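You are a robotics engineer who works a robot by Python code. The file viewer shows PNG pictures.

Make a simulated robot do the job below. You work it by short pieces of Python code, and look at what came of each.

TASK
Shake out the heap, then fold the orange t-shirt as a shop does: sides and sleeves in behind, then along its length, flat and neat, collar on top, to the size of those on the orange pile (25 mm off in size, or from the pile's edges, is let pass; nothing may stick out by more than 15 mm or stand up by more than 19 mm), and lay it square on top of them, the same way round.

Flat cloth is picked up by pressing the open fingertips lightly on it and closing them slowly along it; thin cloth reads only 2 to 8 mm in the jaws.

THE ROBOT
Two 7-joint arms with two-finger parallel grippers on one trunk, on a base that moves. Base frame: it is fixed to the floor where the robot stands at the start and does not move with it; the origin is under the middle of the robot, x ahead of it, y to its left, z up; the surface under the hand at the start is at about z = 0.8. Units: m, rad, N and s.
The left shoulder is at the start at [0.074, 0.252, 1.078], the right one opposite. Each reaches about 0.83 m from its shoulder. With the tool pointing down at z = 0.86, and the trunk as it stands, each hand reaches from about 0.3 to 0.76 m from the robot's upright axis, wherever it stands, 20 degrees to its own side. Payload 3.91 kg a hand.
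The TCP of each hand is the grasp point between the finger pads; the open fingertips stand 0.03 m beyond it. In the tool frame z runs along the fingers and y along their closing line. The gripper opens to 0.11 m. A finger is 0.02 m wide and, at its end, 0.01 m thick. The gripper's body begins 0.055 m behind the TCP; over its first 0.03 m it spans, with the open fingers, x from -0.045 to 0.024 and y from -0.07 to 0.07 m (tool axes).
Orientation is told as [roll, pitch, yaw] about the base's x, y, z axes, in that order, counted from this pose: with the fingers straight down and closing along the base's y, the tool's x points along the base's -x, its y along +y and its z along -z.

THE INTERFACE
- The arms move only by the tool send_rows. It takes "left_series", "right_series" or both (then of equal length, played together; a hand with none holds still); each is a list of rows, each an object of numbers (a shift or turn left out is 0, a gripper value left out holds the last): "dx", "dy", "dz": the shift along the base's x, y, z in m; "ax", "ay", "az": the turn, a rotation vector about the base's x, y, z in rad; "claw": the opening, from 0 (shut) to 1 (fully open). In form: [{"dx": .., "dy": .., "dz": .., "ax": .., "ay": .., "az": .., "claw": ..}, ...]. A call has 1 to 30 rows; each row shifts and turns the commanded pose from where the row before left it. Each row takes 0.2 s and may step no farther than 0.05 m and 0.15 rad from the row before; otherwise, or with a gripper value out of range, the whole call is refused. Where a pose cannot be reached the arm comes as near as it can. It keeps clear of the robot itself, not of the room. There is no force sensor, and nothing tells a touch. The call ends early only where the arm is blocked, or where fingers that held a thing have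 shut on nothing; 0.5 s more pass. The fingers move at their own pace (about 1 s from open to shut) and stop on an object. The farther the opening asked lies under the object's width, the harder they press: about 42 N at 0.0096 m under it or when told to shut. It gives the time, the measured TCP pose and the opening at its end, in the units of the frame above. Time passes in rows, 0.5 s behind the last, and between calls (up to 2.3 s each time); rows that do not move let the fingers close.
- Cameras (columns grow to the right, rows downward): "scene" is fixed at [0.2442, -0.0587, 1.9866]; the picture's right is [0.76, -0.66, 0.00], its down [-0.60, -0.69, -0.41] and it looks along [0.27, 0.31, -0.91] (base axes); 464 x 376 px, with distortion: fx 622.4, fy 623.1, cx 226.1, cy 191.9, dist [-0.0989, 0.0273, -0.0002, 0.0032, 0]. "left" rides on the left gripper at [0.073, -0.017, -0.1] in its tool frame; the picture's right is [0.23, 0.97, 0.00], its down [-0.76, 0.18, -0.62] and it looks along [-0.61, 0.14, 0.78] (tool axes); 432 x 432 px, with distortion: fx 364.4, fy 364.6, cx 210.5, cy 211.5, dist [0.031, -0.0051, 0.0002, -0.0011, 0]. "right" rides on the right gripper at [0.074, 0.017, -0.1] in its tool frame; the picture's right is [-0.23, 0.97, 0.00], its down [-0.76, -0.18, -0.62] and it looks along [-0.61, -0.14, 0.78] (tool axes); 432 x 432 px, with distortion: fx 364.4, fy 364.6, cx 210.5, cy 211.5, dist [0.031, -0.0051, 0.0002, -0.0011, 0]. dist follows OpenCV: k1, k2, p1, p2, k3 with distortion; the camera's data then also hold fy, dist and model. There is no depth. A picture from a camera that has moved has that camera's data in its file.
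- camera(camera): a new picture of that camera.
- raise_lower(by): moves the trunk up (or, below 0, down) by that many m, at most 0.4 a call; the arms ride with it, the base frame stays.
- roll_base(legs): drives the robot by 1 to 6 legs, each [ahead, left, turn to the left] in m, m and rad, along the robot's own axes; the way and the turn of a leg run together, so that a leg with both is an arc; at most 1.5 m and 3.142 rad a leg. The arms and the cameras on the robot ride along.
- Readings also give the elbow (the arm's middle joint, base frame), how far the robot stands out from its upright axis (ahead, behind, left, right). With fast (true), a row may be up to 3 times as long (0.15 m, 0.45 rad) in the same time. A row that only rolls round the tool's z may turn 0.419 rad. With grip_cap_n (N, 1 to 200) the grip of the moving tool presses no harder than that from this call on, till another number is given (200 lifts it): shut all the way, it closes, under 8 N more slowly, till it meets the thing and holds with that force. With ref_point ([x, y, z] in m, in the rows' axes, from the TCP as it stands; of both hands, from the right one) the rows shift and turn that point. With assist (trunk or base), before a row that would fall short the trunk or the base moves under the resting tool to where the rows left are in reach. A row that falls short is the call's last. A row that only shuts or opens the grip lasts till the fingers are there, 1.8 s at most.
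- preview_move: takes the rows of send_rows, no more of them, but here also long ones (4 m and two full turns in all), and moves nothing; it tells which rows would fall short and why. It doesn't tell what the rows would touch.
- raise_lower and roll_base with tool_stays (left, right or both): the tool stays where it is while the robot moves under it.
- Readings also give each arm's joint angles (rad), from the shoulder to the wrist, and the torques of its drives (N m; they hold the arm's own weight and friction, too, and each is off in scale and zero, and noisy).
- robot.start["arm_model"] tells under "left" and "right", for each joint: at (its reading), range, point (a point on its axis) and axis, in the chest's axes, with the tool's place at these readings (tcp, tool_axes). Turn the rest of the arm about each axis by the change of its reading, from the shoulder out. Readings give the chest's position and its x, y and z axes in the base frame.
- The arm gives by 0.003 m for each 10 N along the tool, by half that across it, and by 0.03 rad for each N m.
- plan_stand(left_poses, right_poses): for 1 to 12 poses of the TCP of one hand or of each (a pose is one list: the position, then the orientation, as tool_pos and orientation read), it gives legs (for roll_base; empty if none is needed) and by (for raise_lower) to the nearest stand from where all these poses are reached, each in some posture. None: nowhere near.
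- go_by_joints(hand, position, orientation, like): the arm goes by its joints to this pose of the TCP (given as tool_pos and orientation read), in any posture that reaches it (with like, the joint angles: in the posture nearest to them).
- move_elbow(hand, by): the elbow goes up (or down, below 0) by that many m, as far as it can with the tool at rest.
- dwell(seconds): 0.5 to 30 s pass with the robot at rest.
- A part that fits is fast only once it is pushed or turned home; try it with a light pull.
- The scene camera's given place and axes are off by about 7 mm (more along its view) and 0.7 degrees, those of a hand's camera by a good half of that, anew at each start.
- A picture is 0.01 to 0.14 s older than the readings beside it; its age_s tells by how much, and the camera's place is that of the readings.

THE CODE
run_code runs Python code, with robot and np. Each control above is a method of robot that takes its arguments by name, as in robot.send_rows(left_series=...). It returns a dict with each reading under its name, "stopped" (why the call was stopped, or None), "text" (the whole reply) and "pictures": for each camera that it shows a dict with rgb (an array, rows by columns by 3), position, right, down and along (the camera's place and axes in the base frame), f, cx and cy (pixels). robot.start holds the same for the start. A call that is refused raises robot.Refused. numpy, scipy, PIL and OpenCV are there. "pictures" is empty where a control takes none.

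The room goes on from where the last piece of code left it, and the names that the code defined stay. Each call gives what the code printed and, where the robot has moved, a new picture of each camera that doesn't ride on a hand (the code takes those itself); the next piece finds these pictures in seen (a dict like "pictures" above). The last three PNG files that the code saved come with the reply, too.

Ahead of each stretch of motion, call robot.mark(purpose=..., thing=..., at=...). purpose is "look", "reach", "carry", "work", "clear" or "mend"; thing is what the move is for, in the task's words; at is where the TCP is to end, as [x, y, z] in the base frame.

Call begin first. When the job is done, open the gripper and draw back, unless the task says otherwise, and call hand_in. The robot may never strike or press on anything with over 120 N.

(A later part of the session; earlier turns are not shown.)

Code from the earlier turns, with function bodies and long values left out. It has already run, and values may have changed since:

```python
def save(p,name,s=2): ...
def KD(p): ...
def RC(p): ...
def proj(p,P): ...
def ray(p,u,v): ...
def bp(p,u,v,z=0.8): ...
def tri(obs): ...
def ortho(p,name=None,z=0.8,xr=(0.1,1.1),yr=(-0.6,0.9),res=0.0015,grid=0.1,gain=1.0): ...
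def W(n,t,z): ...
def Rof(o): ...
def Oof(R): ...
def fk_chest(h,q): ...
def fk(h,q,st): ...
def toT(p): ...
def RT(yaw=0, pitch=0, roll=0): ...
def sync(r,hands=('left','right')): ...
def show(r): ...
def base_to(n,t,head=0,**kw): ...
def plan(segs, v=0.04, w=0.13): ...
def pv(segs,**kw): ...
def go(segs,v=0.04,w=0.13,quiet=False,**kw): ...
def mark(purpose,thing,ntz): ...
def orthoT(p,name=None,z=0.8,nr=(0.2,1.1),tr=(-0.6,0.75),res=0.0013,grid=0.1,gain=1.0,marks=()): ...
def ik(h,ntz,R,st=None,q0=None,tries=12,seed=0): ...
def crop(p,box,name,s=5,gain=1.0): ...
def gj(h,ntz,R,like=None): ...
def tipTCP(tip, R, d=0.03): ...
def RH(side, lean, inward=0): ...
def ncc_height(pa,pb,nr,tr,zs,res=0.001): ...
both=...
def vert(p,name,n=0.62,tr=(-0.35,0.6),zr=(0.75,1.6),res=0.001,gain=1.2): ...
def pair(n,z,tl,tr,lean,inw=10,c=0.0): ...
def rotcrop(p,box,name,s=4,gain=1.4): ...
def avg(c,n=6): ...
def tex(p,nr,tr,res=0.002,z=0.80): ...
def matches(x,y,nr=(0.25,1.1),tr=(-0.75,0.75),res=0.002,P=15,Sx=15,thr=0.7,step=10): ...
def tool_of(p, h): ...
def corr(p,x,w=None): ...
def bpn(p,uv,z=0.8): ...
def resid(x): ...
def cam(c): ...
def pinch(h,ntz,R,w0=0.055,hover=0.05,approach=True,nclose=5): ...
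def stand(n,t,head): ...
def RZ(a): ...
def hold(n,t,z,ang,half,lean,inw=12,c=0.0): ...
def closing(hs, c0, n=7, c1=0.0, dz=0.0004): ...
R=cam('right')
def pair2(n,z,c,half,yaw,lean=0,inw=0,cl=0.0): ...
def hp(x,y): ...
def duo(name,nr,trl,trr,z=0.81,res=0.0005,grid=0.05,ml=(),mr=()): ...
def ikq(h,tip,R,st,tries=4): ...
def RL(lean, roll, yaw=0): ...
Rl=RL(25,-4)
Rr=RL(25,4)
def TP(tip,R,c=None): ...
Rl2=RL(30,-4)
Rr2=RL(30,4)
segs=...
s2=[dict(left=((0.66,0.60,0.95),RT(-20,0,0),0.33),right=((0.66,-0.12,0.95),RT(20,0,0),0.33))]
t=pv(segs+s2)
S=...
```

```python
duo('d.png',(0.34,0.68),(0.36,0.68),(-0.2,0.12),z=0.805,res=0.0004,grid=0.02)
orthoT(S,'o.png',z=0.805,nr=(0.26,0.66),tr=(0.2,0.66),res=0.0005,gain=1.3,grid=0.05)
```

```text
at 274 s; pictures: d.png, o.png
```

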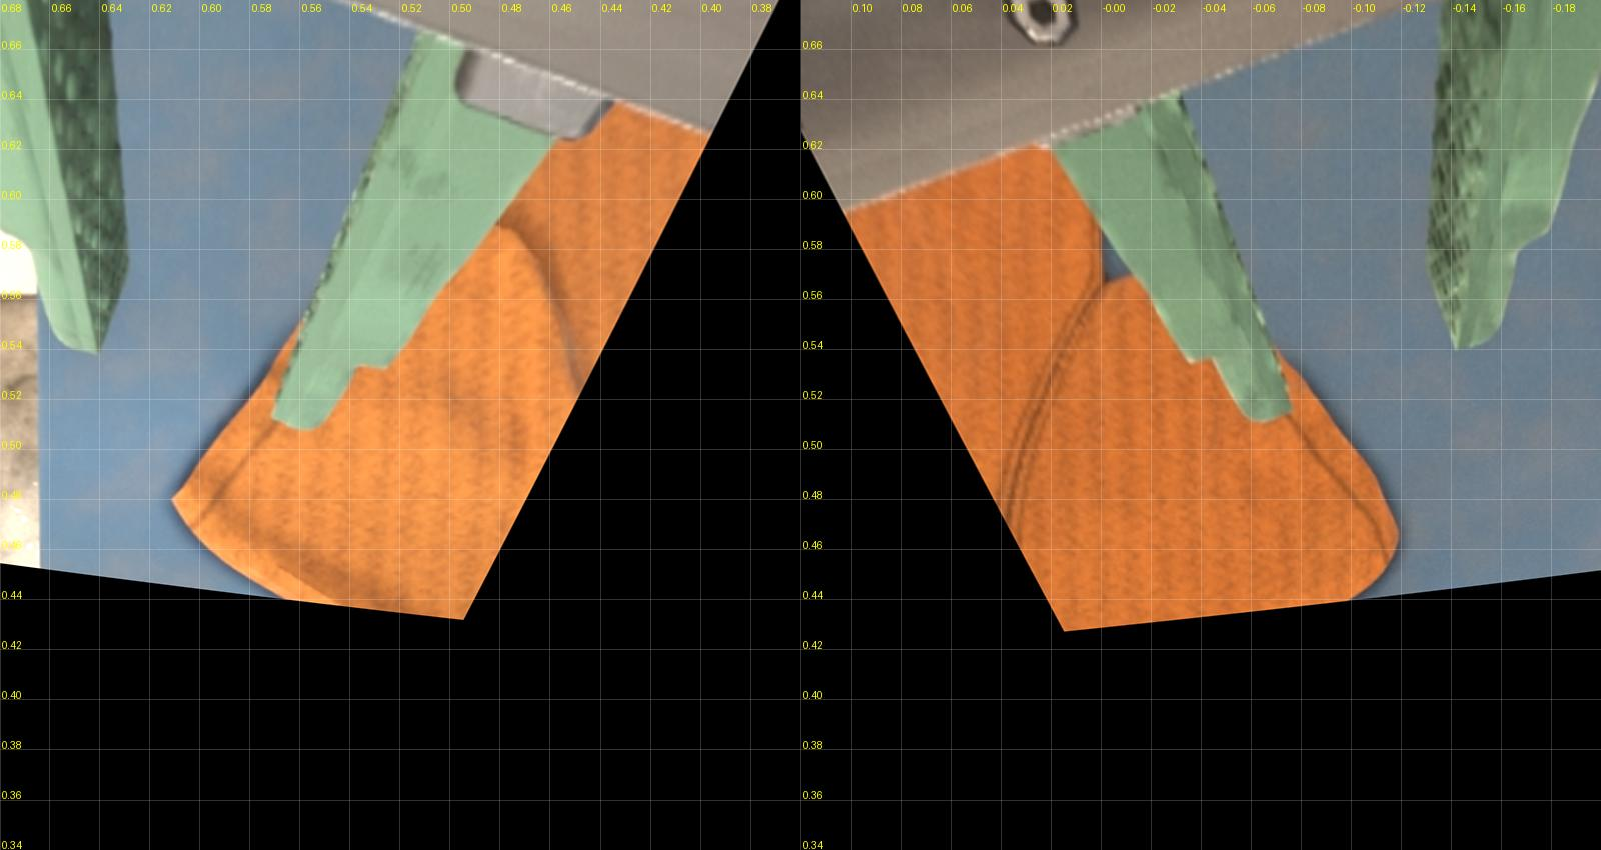

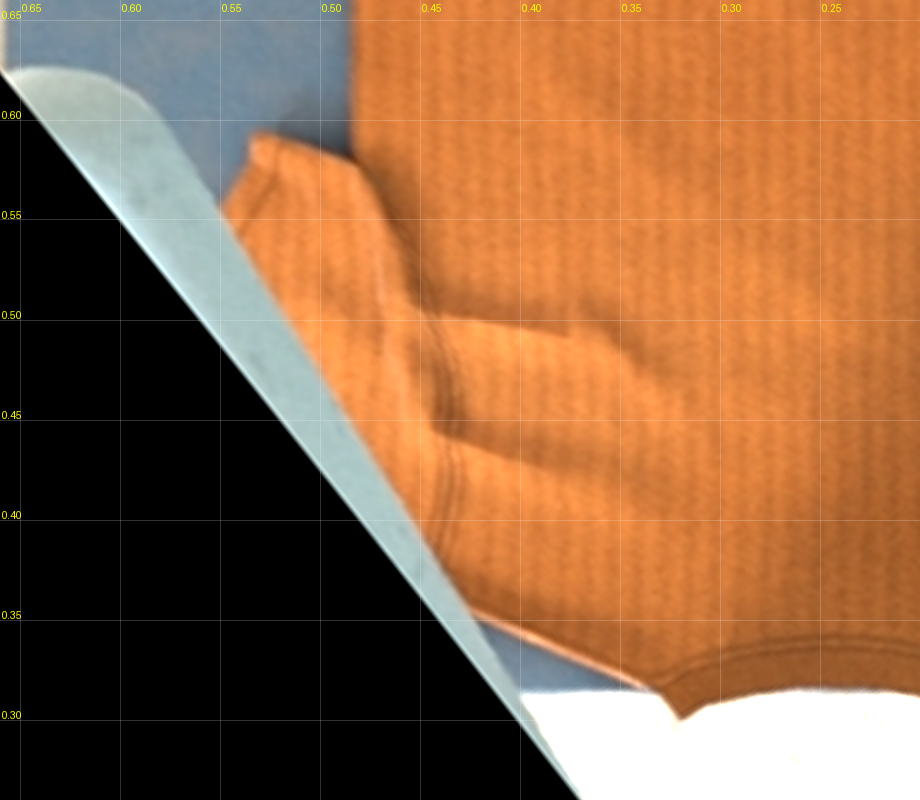

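```python
mark('reach','cuffs of the orange t-shirt',(0.494,0.592,0.831))
Rl=RT(-35,0,-4); Rr=RT(38,0,4)
gl=np.array([0.4945,0.5925,0.8015]); gr=np.array([0.488,-0.1035,0.7985]); up=np.array([0,0,1.0])
segs=[dict(left=TP(gl+0.02*up,Rl,0.33),right=TP(gr+0.02*up,Rr,0.33),n=3),
      dict(left=TP(gl,Rl,0.33),right=TP(gr,Rr,0.33),n=2)]
t=pv(segs)
if 'short' not in t:
    r=go(segs); both('h.png')
```

```text
5 rows: every row is in reach
left ntz [0.495  0.594  0.8338] err [-0.7 -0.2  2.4] rpy [ -3.7   0.2 -34.7] w 0.0365 q [ 1.36  1.08 -1.59  1.77  1.32 -1.19  0.12] elb [0.28 0.78 1.14]
right ntz [ 0.4884 -0.1054  0.8286] err [-0.9 -0.3  0.2] rpy [ 4.1  0.1 38.1] w 0.0365 q [ 1.57  1.08 -1.89  1.78  1.39 -1.06  0.09] elb [ 0.29 -0.29  1.17]
t 275.1 base [0.084 0.249] 0.2 chest [0.095 0.245 1.233] stopped None
at 275 s; pictures: scene, h.png
```

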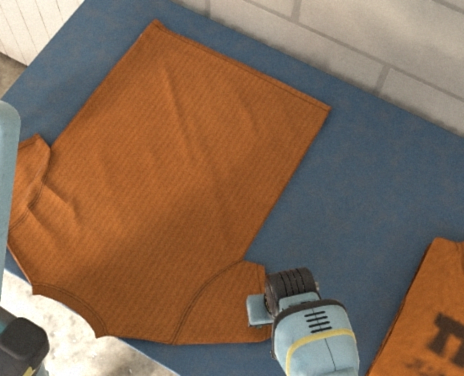

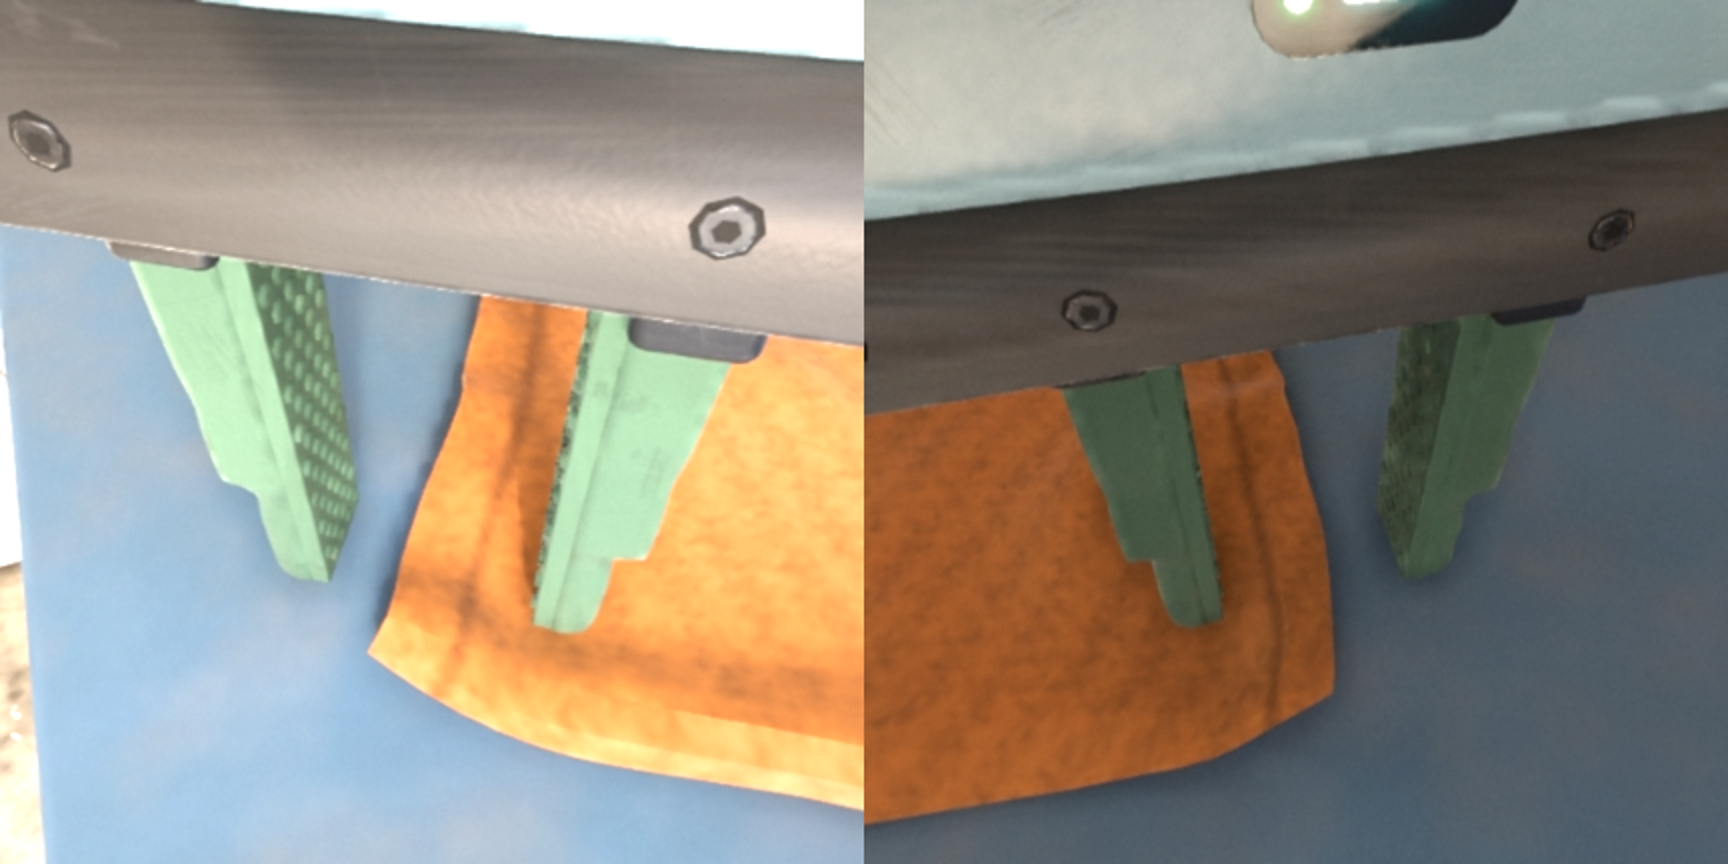

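```python
il=np.array([-0.574,-0.819,0]); ir=np.array([-0.616,0.788,0])
segs=[dict(left=TP(gl+0.001*il,Rl,0.16),right=TP(gr+0.003*ir-0.0005*up,Rr,0.16),n=2),
      dict(left=TP(gl+0.002*il,Rl,0.0),right=TP(gr+0.006*ir-0.0005*up,Rr,0.0),n=2),
      dict(left=(None,None,0.0),right=(None,None,0.0),n=1),
      dict(left=TP(gl+0.002*il+0.02*up,Rl,0.0),right=TP(gr+0.006*ir+0.008*up,Rr,0.0),n=1)]
r=go(segs); both('h.png')
S=avg('scene',3); orthoT(S,'o.png',z=0.805,nr=(0.2,1.06),tr=(-0.3,0.75),res=0.001,gain=1.3)
```

```text
left ntz [0.4934 0.5923 0.8518] err [-1.1 -0.3  0.4] rpy [ -4.   -0.1 -35. ] w 0.0037 q [ 1.41  1.1  -1.61  1.81  1.35 -1.21  0.13] elb [0.28 0.78 1.16]
right ntz [ 0.4846 -0.1007  0.8366] err [-1.  -0.3  0.2] rpy [ 4.1  0.  38.1] w 0.0029 q [ 1.58  1.09 -1.89  1.82  1.38 -1.08  0.12] elb [ 0.29 -0.29  1.18]
t 276.8 base [0.084 0.249] 0.2 chest [0.096 0.245 1.234] stopped None
at 277 s; pictures: scene, h.png, o.png
```

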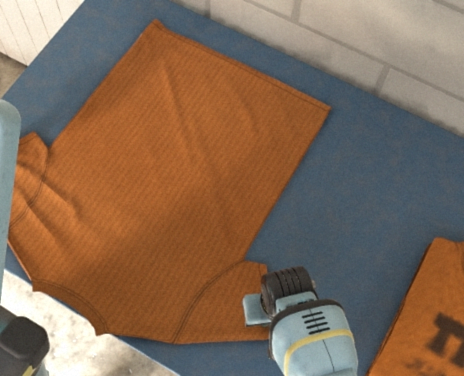

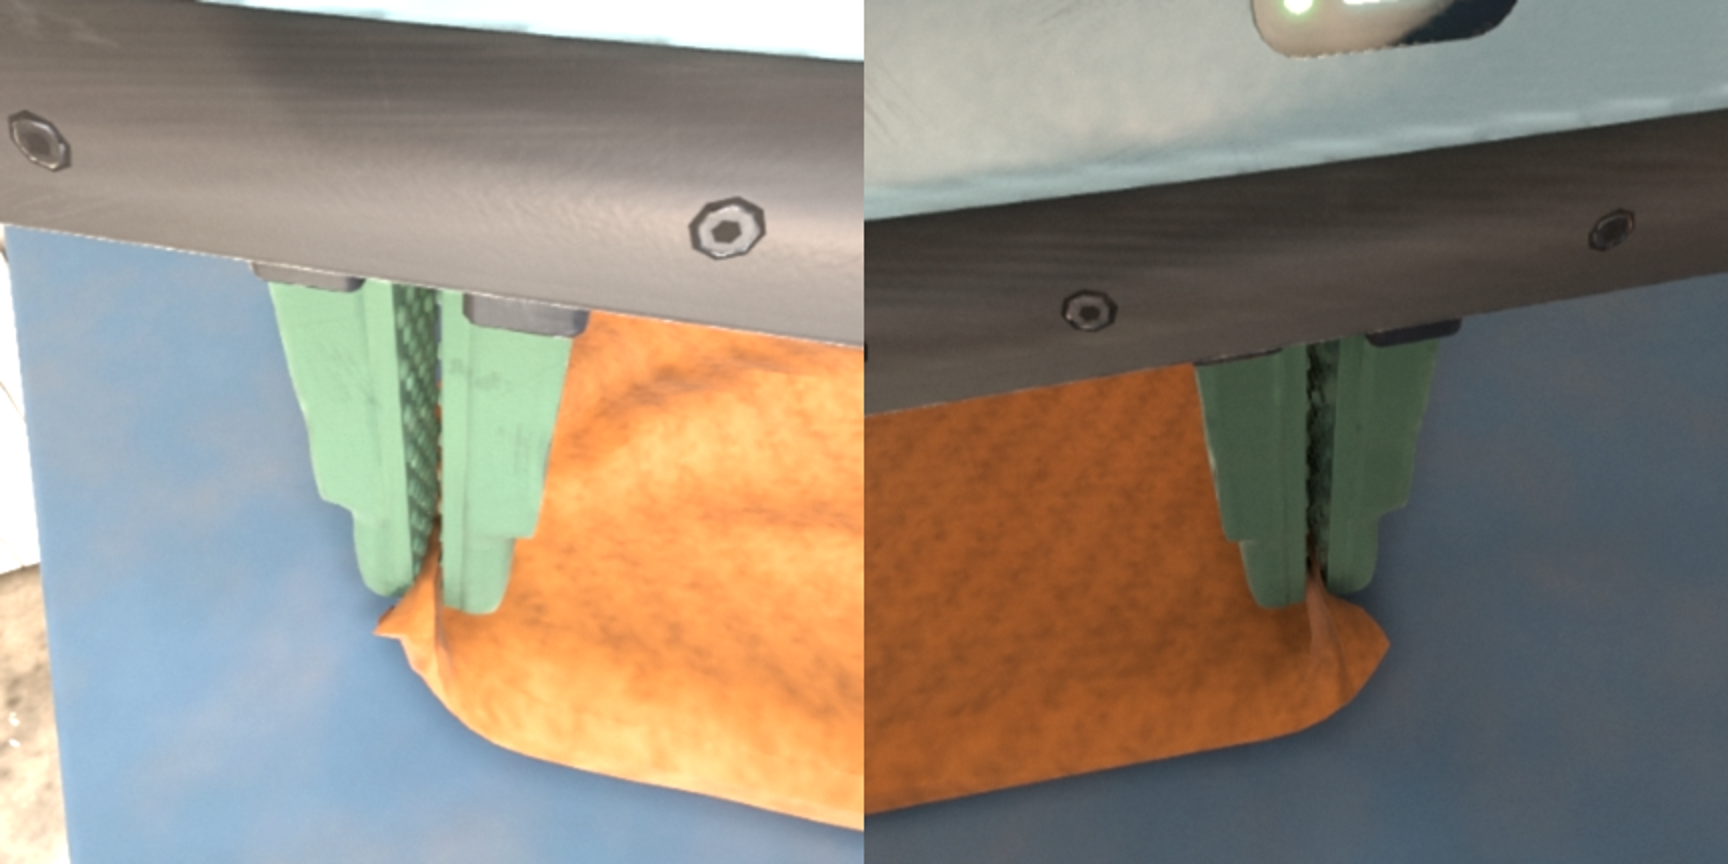

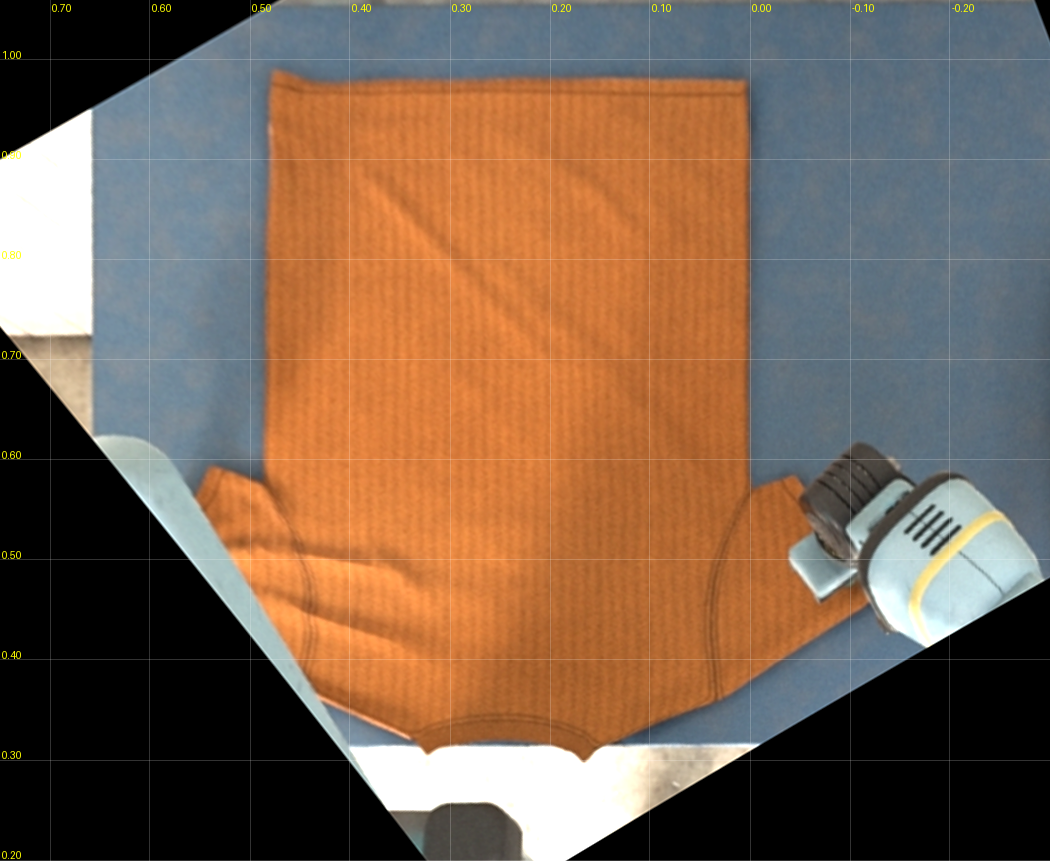

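```python
c=0.2435
pts=[((0.491,0.550,0.868),-28,-4),((0.488,0.490,0.910),-16,0),((0.485,0.410,0.928),0,6),((0.483,0.320,0.915),14,12),((0.481,0.245,0.880),26,18),((0.480,0.192,0.838),33,22)]
segs=[dict(left=TP(p,RT(y,0,ro),0.0),n=2) for p,y,ro in pts]
t=pv(segs,v=0.05,w=0.15)
if 'short' not in t:
    mark('work','orange t-shirt: fold the left side and sleeve in',tipTCP(pts[-1][0],RT(33,0,22)))
    r=go(segs,v=0.05,w=0.15); both('h.png')
    S=avg('scene',3); orthoT(S,'o.png',z=0.805,nr=(0.2,1.06),tr=(-0.3,0.75),res=0.001,gain=1.3)
```

```text
12 rows: every row is in reach
left ntz [0.4867 0.1826 0.8652] err [ 0.6 -0.  -0.6] rpy [21.9 -0.  33.2] w 0.0035 q [ 1.43 -0.2  -1.61  1.03  1.31 -1.77  1.85] elb [0.41 0.4  1.1 ]
right ntz [ 0.4846 -0.1004  0.8369] err [-1.   0.   0.5] rpy [ 4.   0.  38.1] w 0.0029 q [ 1.58  1.09 -1.89  1.82  1.38 -1.08  0.12] elb [ 0.29 -0.29  1.18]
t 280.3 base [0.084 0.249] 0.2 chest [0.096 0.245 1.234] stopped None
at 281 s; pictures: scene, h.png, o.png
```

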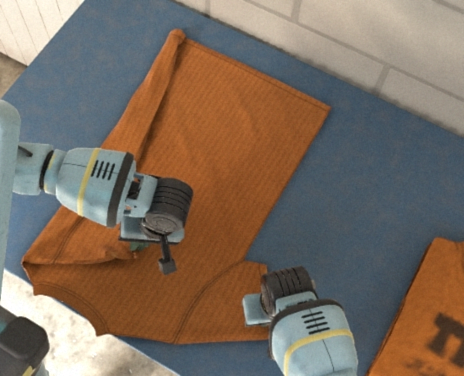

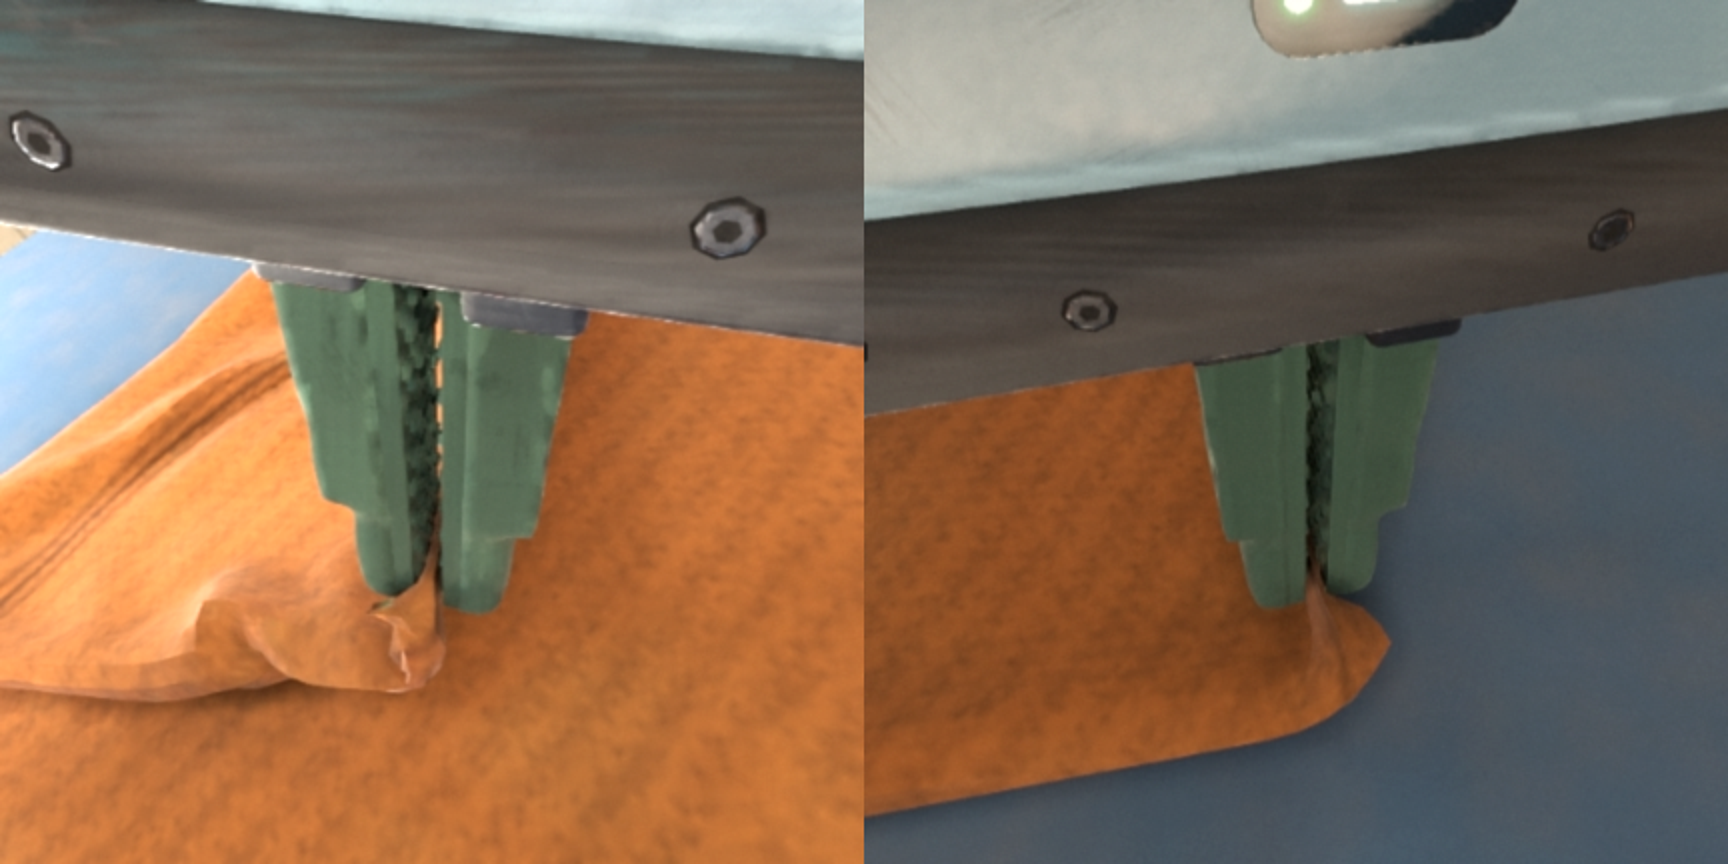

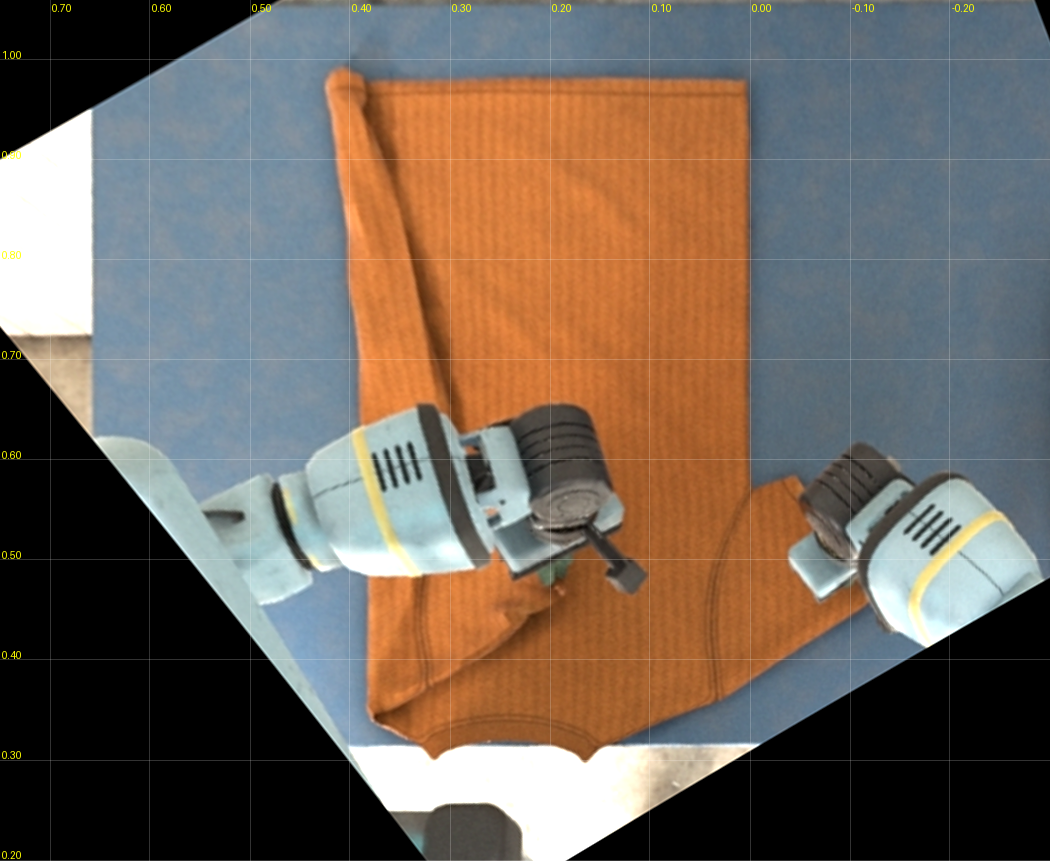

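```python
segs=[dict(left=TP((0.466,0.179,0.826),RT(35,0,22),0.0),n=3)]
t=pv(segs)
if 'short' not in t:
    r=go(segs); both('h.png')
    S=avg('scene',3); orthoT(S,'o.png',z=0.805,nr=(0.26,1.06),tr=(-0.15,0.55),res=0.0008,gain=1.3,grid=0.05)
```

```text
3 rows: every row is in reach
left ntz [0.4729 0.1689 0.853 ] err [ 0.4 -0.9 -0.8] rpy [21.9 -0.1 35.1] w 0.0035 q [ 1.41 -0.24 -1.65  1.    1.33 -1.74  1.9 ] elb [0.4  0.39 1.1 ]
right ntz [ 0.4846 -0.1003  0.8369] err [-1.   0.1  0.5] rpy [ 4.   0.  38.2] w 0.0029 q [ 1.58  1.09 -1.89  1.82  1.38 -1.08  0.12] elb [ 0.29 -0.29  1.18]
t 281.6 base [0.084 0.249] 0.2 chest [0.095 0.245 1.234] stopped None
at 282 s; pictures: scene, h.png, o.png
```

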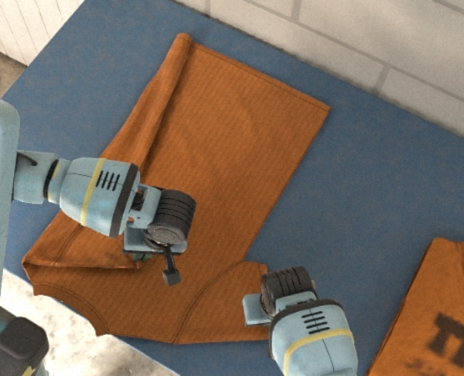

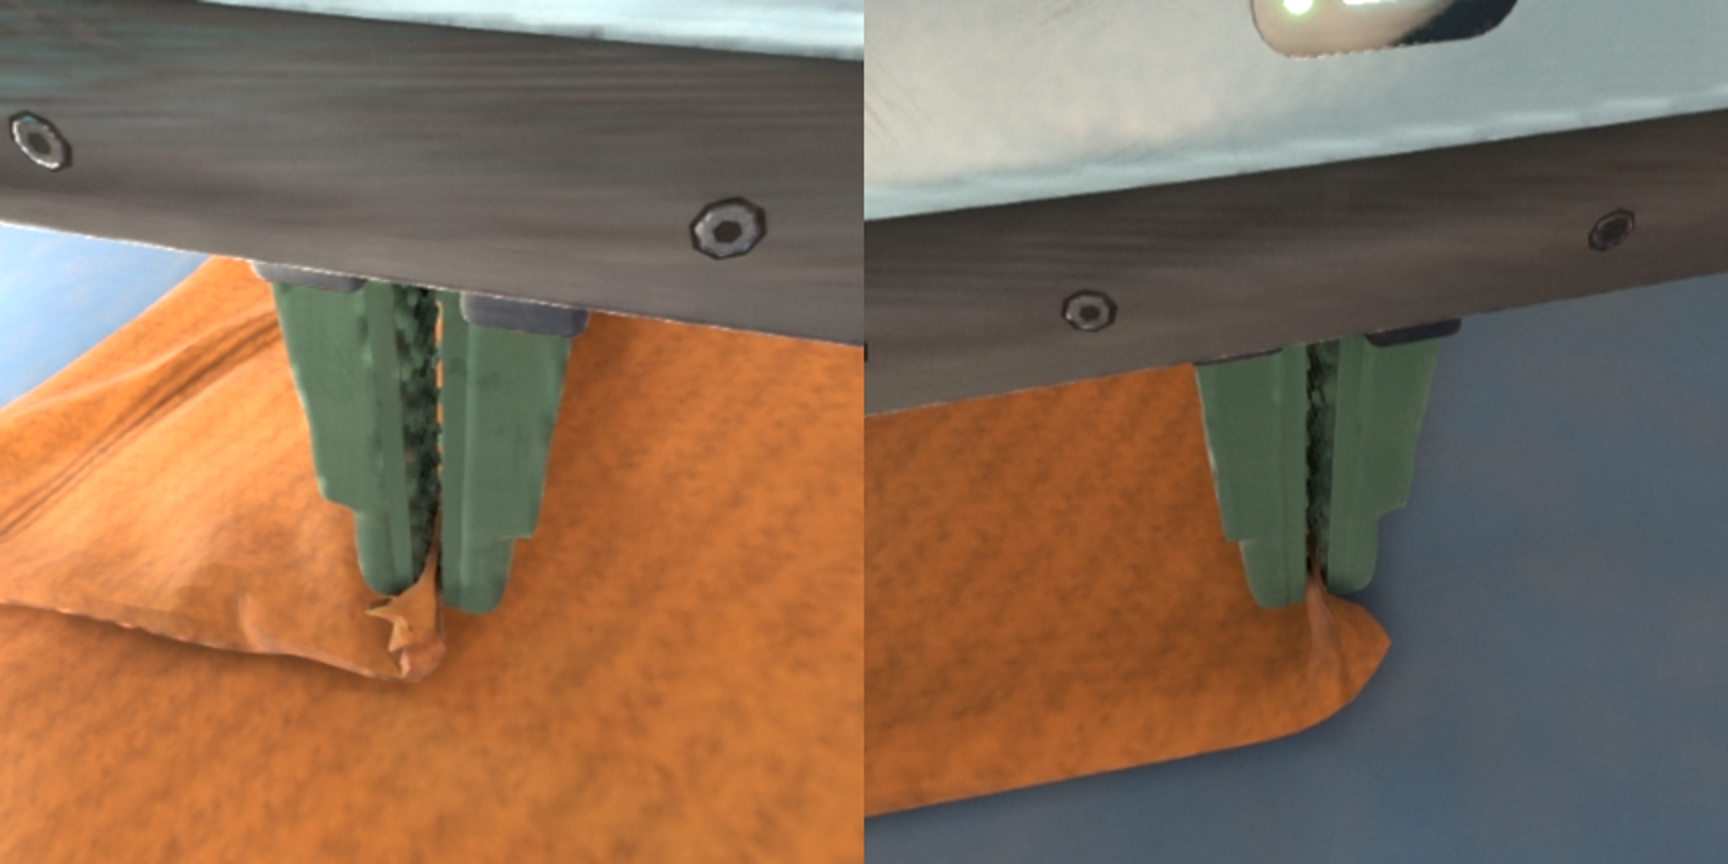

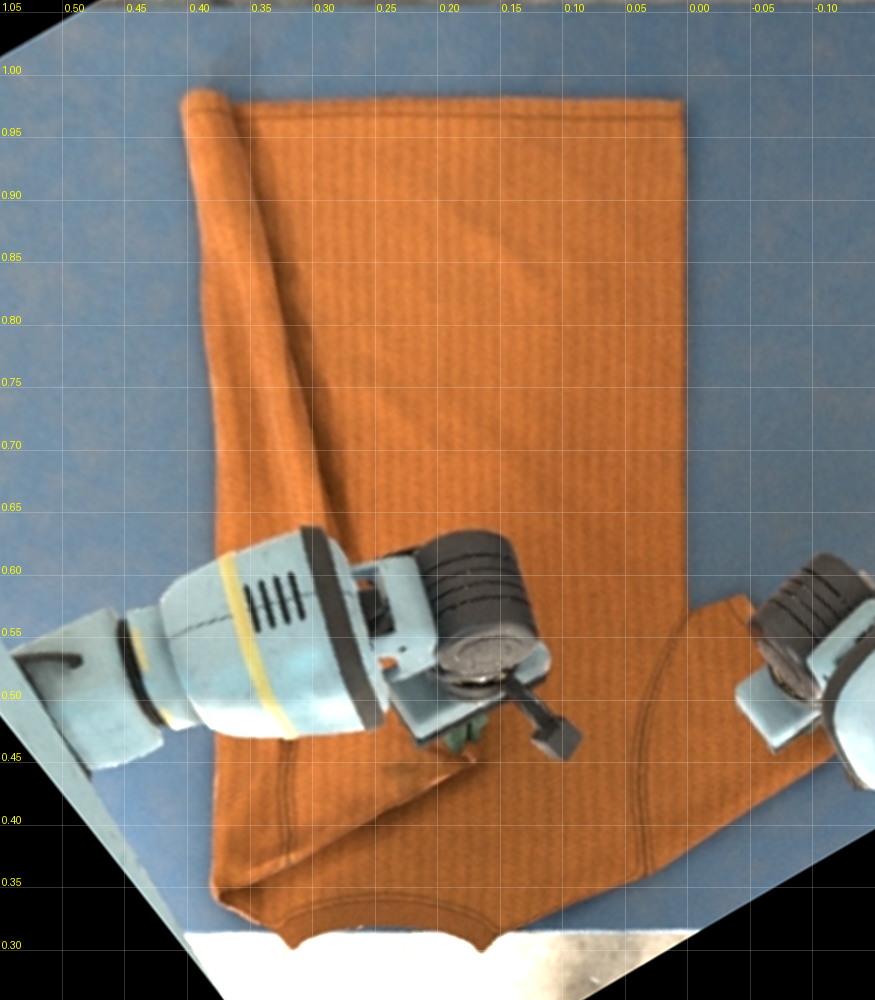

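```python
d=np.array([0.574,-0.819,0]); p0=np.array([0.466,0.179,0.818])
mark('clear','left sleeve of the orange t-shirt',(0.62,0.52,0.97))
segs=[dict(left=TP(p0,RT(35,0,20),0.0),n=1),
      dict(left=TP(p0,RT(35,0,16),0.22),n=2),
      dict(left=TP(p0+0.032*d-0.002*up,RT(35,0,8),0.22),n=3),
      dict(left=TP(p0+0.042*d+0.06*up,RT(30,0,4),0.3),n=2),
      dict(left=TP((0.56,0.30,0.93),RT(15,-8,0),0.33)),
      dict(left=TP((0.66,0.50,0.93),RL(20,0),0.33))]
t=pv(segs,v=0.045)
if 'short' not in t:
    r=go(segs,v=0.045); both('h.png')
    S=avg('scene',3); orthoT(S,'o.png',z=0.805,nr=(0.26,1.06),tr=(-0.15,0.55),res=0.0008,gain=1.3,grid=0.05)
```

```text
17 rows: every row is in reach
left ntz [0.6501 0.5001 0.9573] err [ 0.3  0.1 -0.9] rpy [ -0.1 -19.9  -0. ] w 0.0365 q [ 1.62  0.78 -1.56  1.64  1.14 -1.23  0.93] elb [0.36 0.71 1.18]
right ntz [ 0.4846 -0.1002  0.8367] err [-1.   0.2  0.3] rpy [ 4.   0.  38.2] w 0.0029 q [ 1.58  1.09 -1.89  1.82  1.38 -1.08  0.12] elb [ 0.29 -0.29  1.18]
t 285.8 base [0.084 0.249] 0.2 chest [0.096 0.245 1.234] stopped None
at 286 s; pictures: scene, h.png, o.png
```

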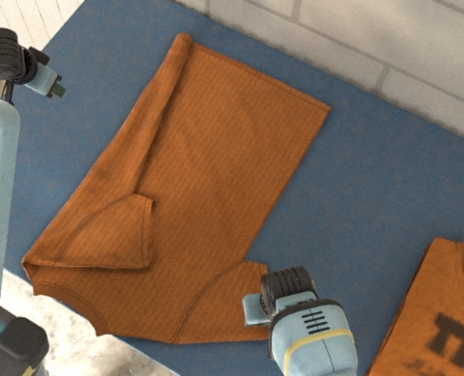

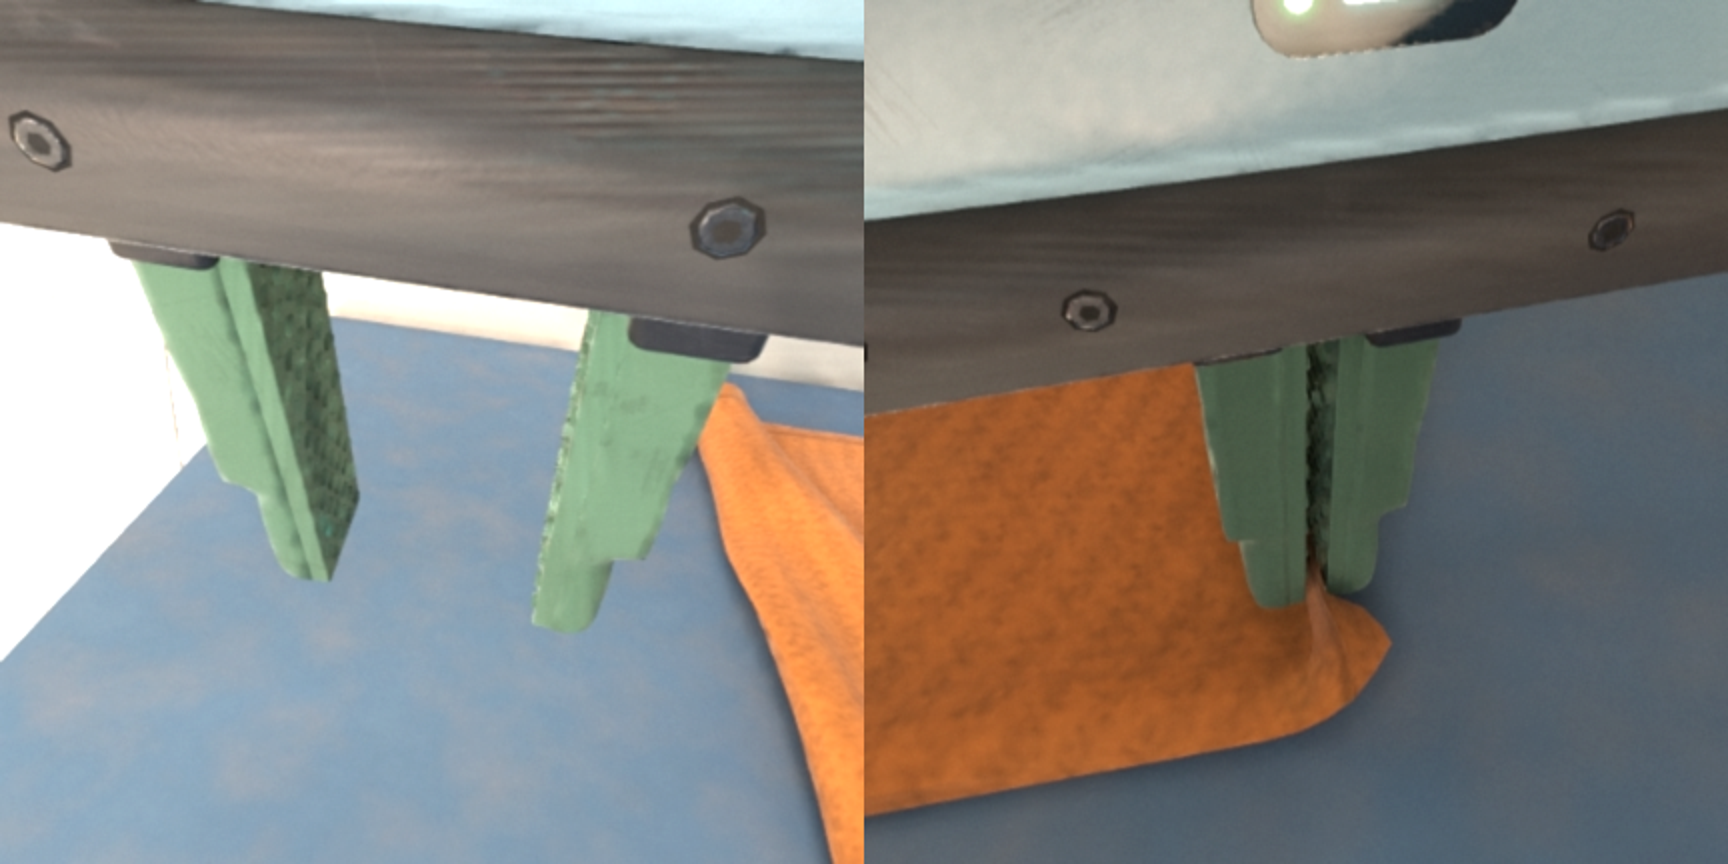

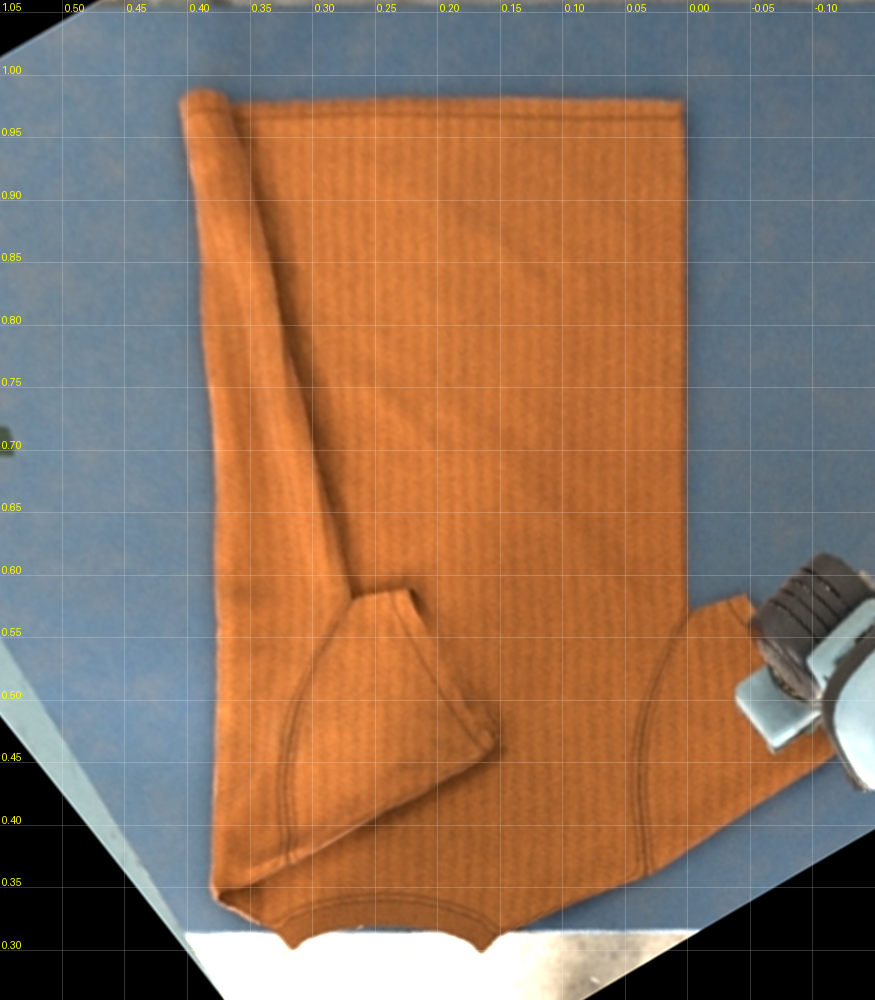

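```python
pts=[((0.484,-0.060,0.858),31,4),((0.482,0.000,0.905),19,0),((0.480,0.080,0.926),2,-6),((0.477,0.168,0.915),-14,-12),((0.473,0.240,0.880),-27,-18),((0.467,0.292,0.836),-37,-22)]
segs=[dict(right=TP(p,RT(y,0,ro),0.0),n=2) for p,y,ro in pts]
t=pv(segs,v=0.05,w=0.15)
if 'short' not in t:
    mark('work','orange t-shirt: fold the right side and sleeve in',tipTCP(pts[-1][0],RT(-37,0,-22)))
    r=go(segs,v=0.05,w=0.15); both('h.png')
    S=avg('scene',3); orthoT(S,'o.png',z=0.805,nr=(0.26,1.06),tr=(-0.15,0.55),res=0.0008,gain=1.3,grid=0.05)
```

```text
13 rows: every row is in reach
left ntz [0.6505 0.4994 0.9577] err [ 0.8 -0.6 -0.5] rpy [ -0.  -20.    0.1] w 0.0365 q [ 1.63  0.78 -1.56  1.64  1.14 -1.23  0.93] elb [0.37 0.71 1.18]
right ntz [0.4739 0.3012 0.8637] err [ 0.1  0.2 -0.1] rpy [-21.9  -0.2 -36.7] w 0.0026 q [ 1.54 -0.16 -1.8   1.13  1.53 -1.64  1.98] elb [0.42 0.08 1.13]
t 289.5 base [0.084 0.249] 0.2 chest [0.096 0.245 1.234] stopped None
at 290 s; pictures: scene, h.png, o.png
```

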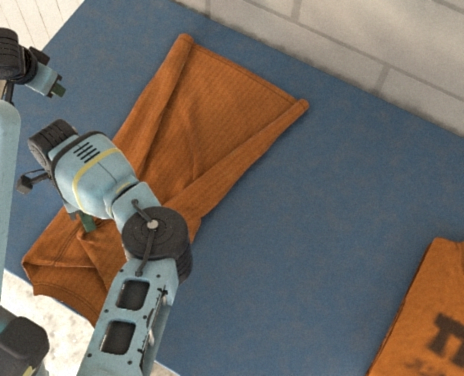

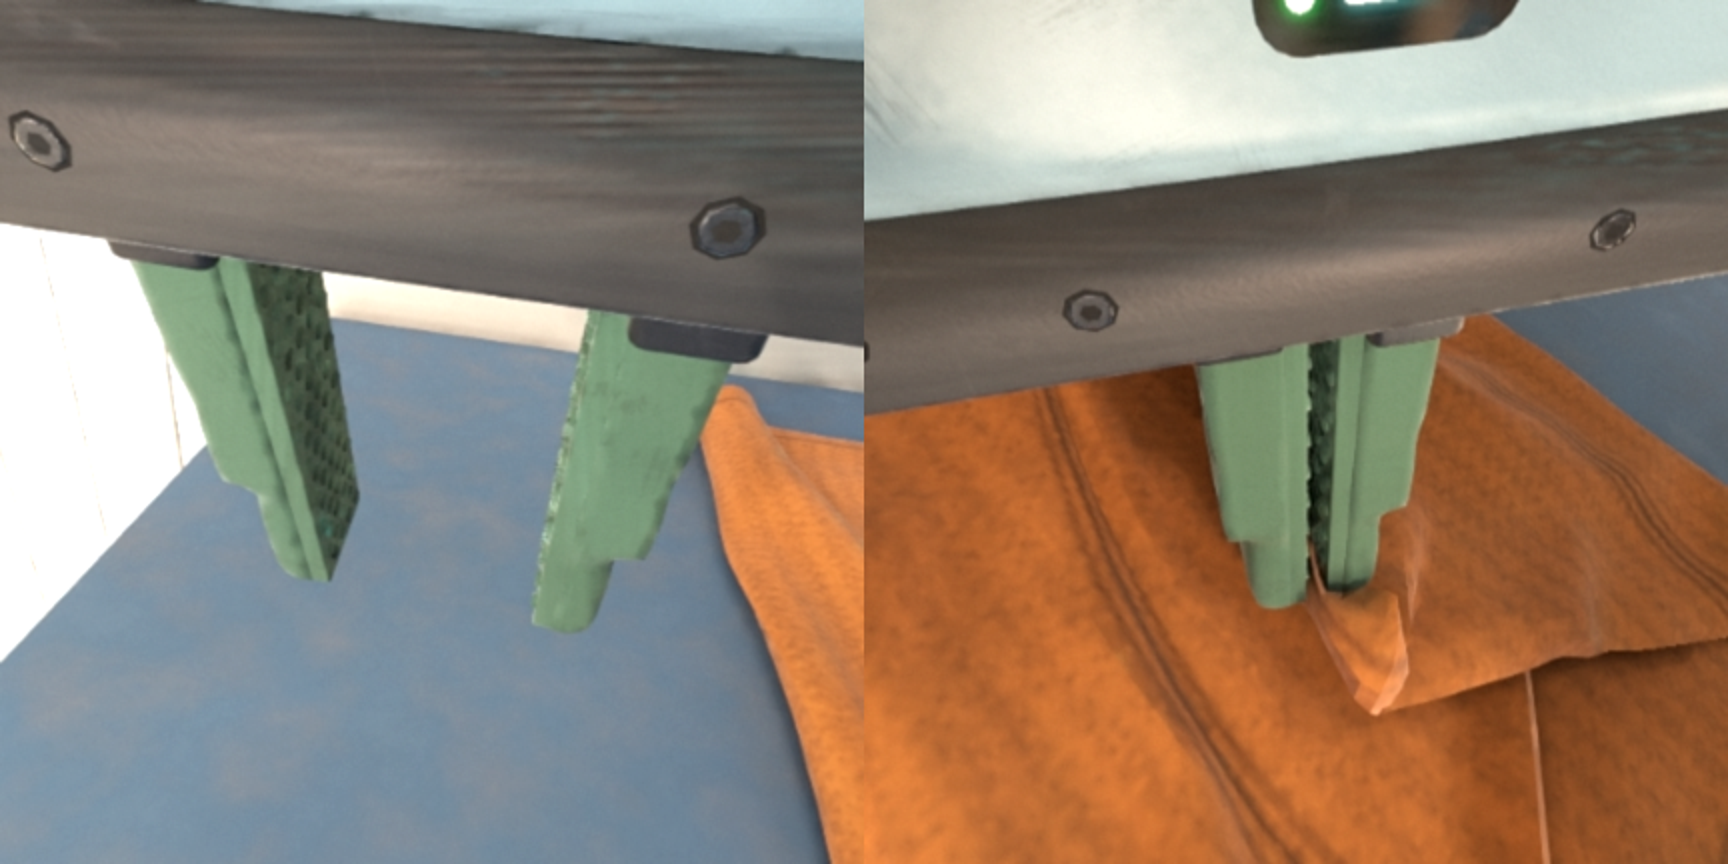

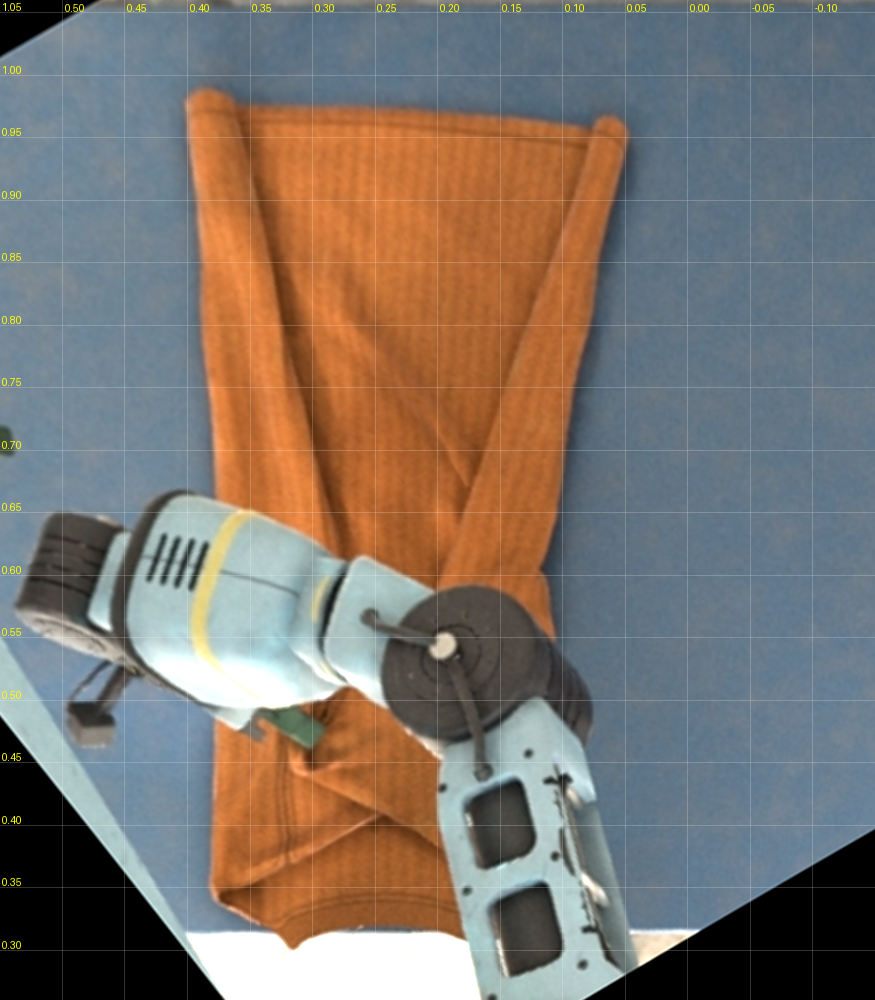

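```python
orthoT(R,'d.png',z=0.81,nr=(0.36,0.80),tr=(0.0,0.42),res=0.0005,gain=1.3,grid=0.05)
```

```text
at 290 s; pictures: d.png
```

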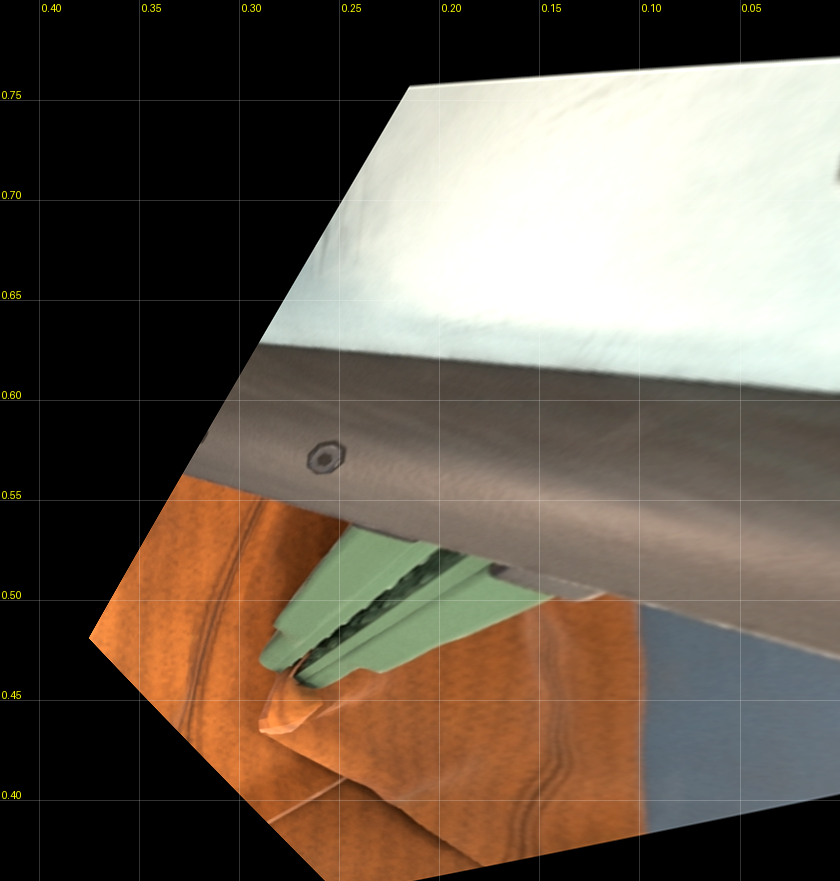

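```python
d=np.array([0.616,0.788,0]); p0=np.array([0.476,0.293,0.823])
mark('clear','right sleeve of the orange t-shirt',(0.66,0.0,0.96))
segs=[dict(right=TP(p0,RT(-37,0,-20),0.0),n=2),
      dict(right=TP(p0,RT(-37,0,-16),0.22),n=2),
      dict(right=TP(p0+0.032*d-0.003*up,RT(-37,0,-8),0.22),n=3),
      dict(right=TP(p0+0.040*d+0.06*up,RT(-30,0,-4),0.3),n=2),
      dict(right=TP((0.57,0.18,0.93),RT(-15,-8,0),0.33)),
      dict(right=TP((0.68,0.0,0.93),RL(20,0),0.33))]
t=pv(segs,v=0.045)
if 'short' not in t:
    r=go(segs,v=0.045); both('h.png')
    S=avg('scene',3); orthoT(S,'o.png',z=0.805,nr=(0.26,1.06),tr=(-0.15,0.55),res=0.0008,gain=1.3,grid=0.05)
```

```text
18 rows: every row is in reach
left ntz [0.6505 0.4994 0.9574] err [ 0.8 -0.6 -0.8] rpy [  0.  -19.9   0.1] w 0.0365 q [ 1.62  0.78 -1.56  1.64  1.14 -1.23  0.93] elb [0.37 0.71 1.18]
right ntz [ 6.698e-01 -5.000e-04  9.573e-01] err [ 0.1 -0.5 -0.9] rpy [  0.2 -20.1   0.1] w 0.0367 q [ 1.78  0.73 -1.77  1.56  1.24 -1.11  0.95] elb [ 0.38 -0.2   1.21]
t 294.0 base [0.084 0.249] 0.2 chest [0.095 0.245 1.234] stopped None
at 294 s; pictures: scene, h.png, o.png
```

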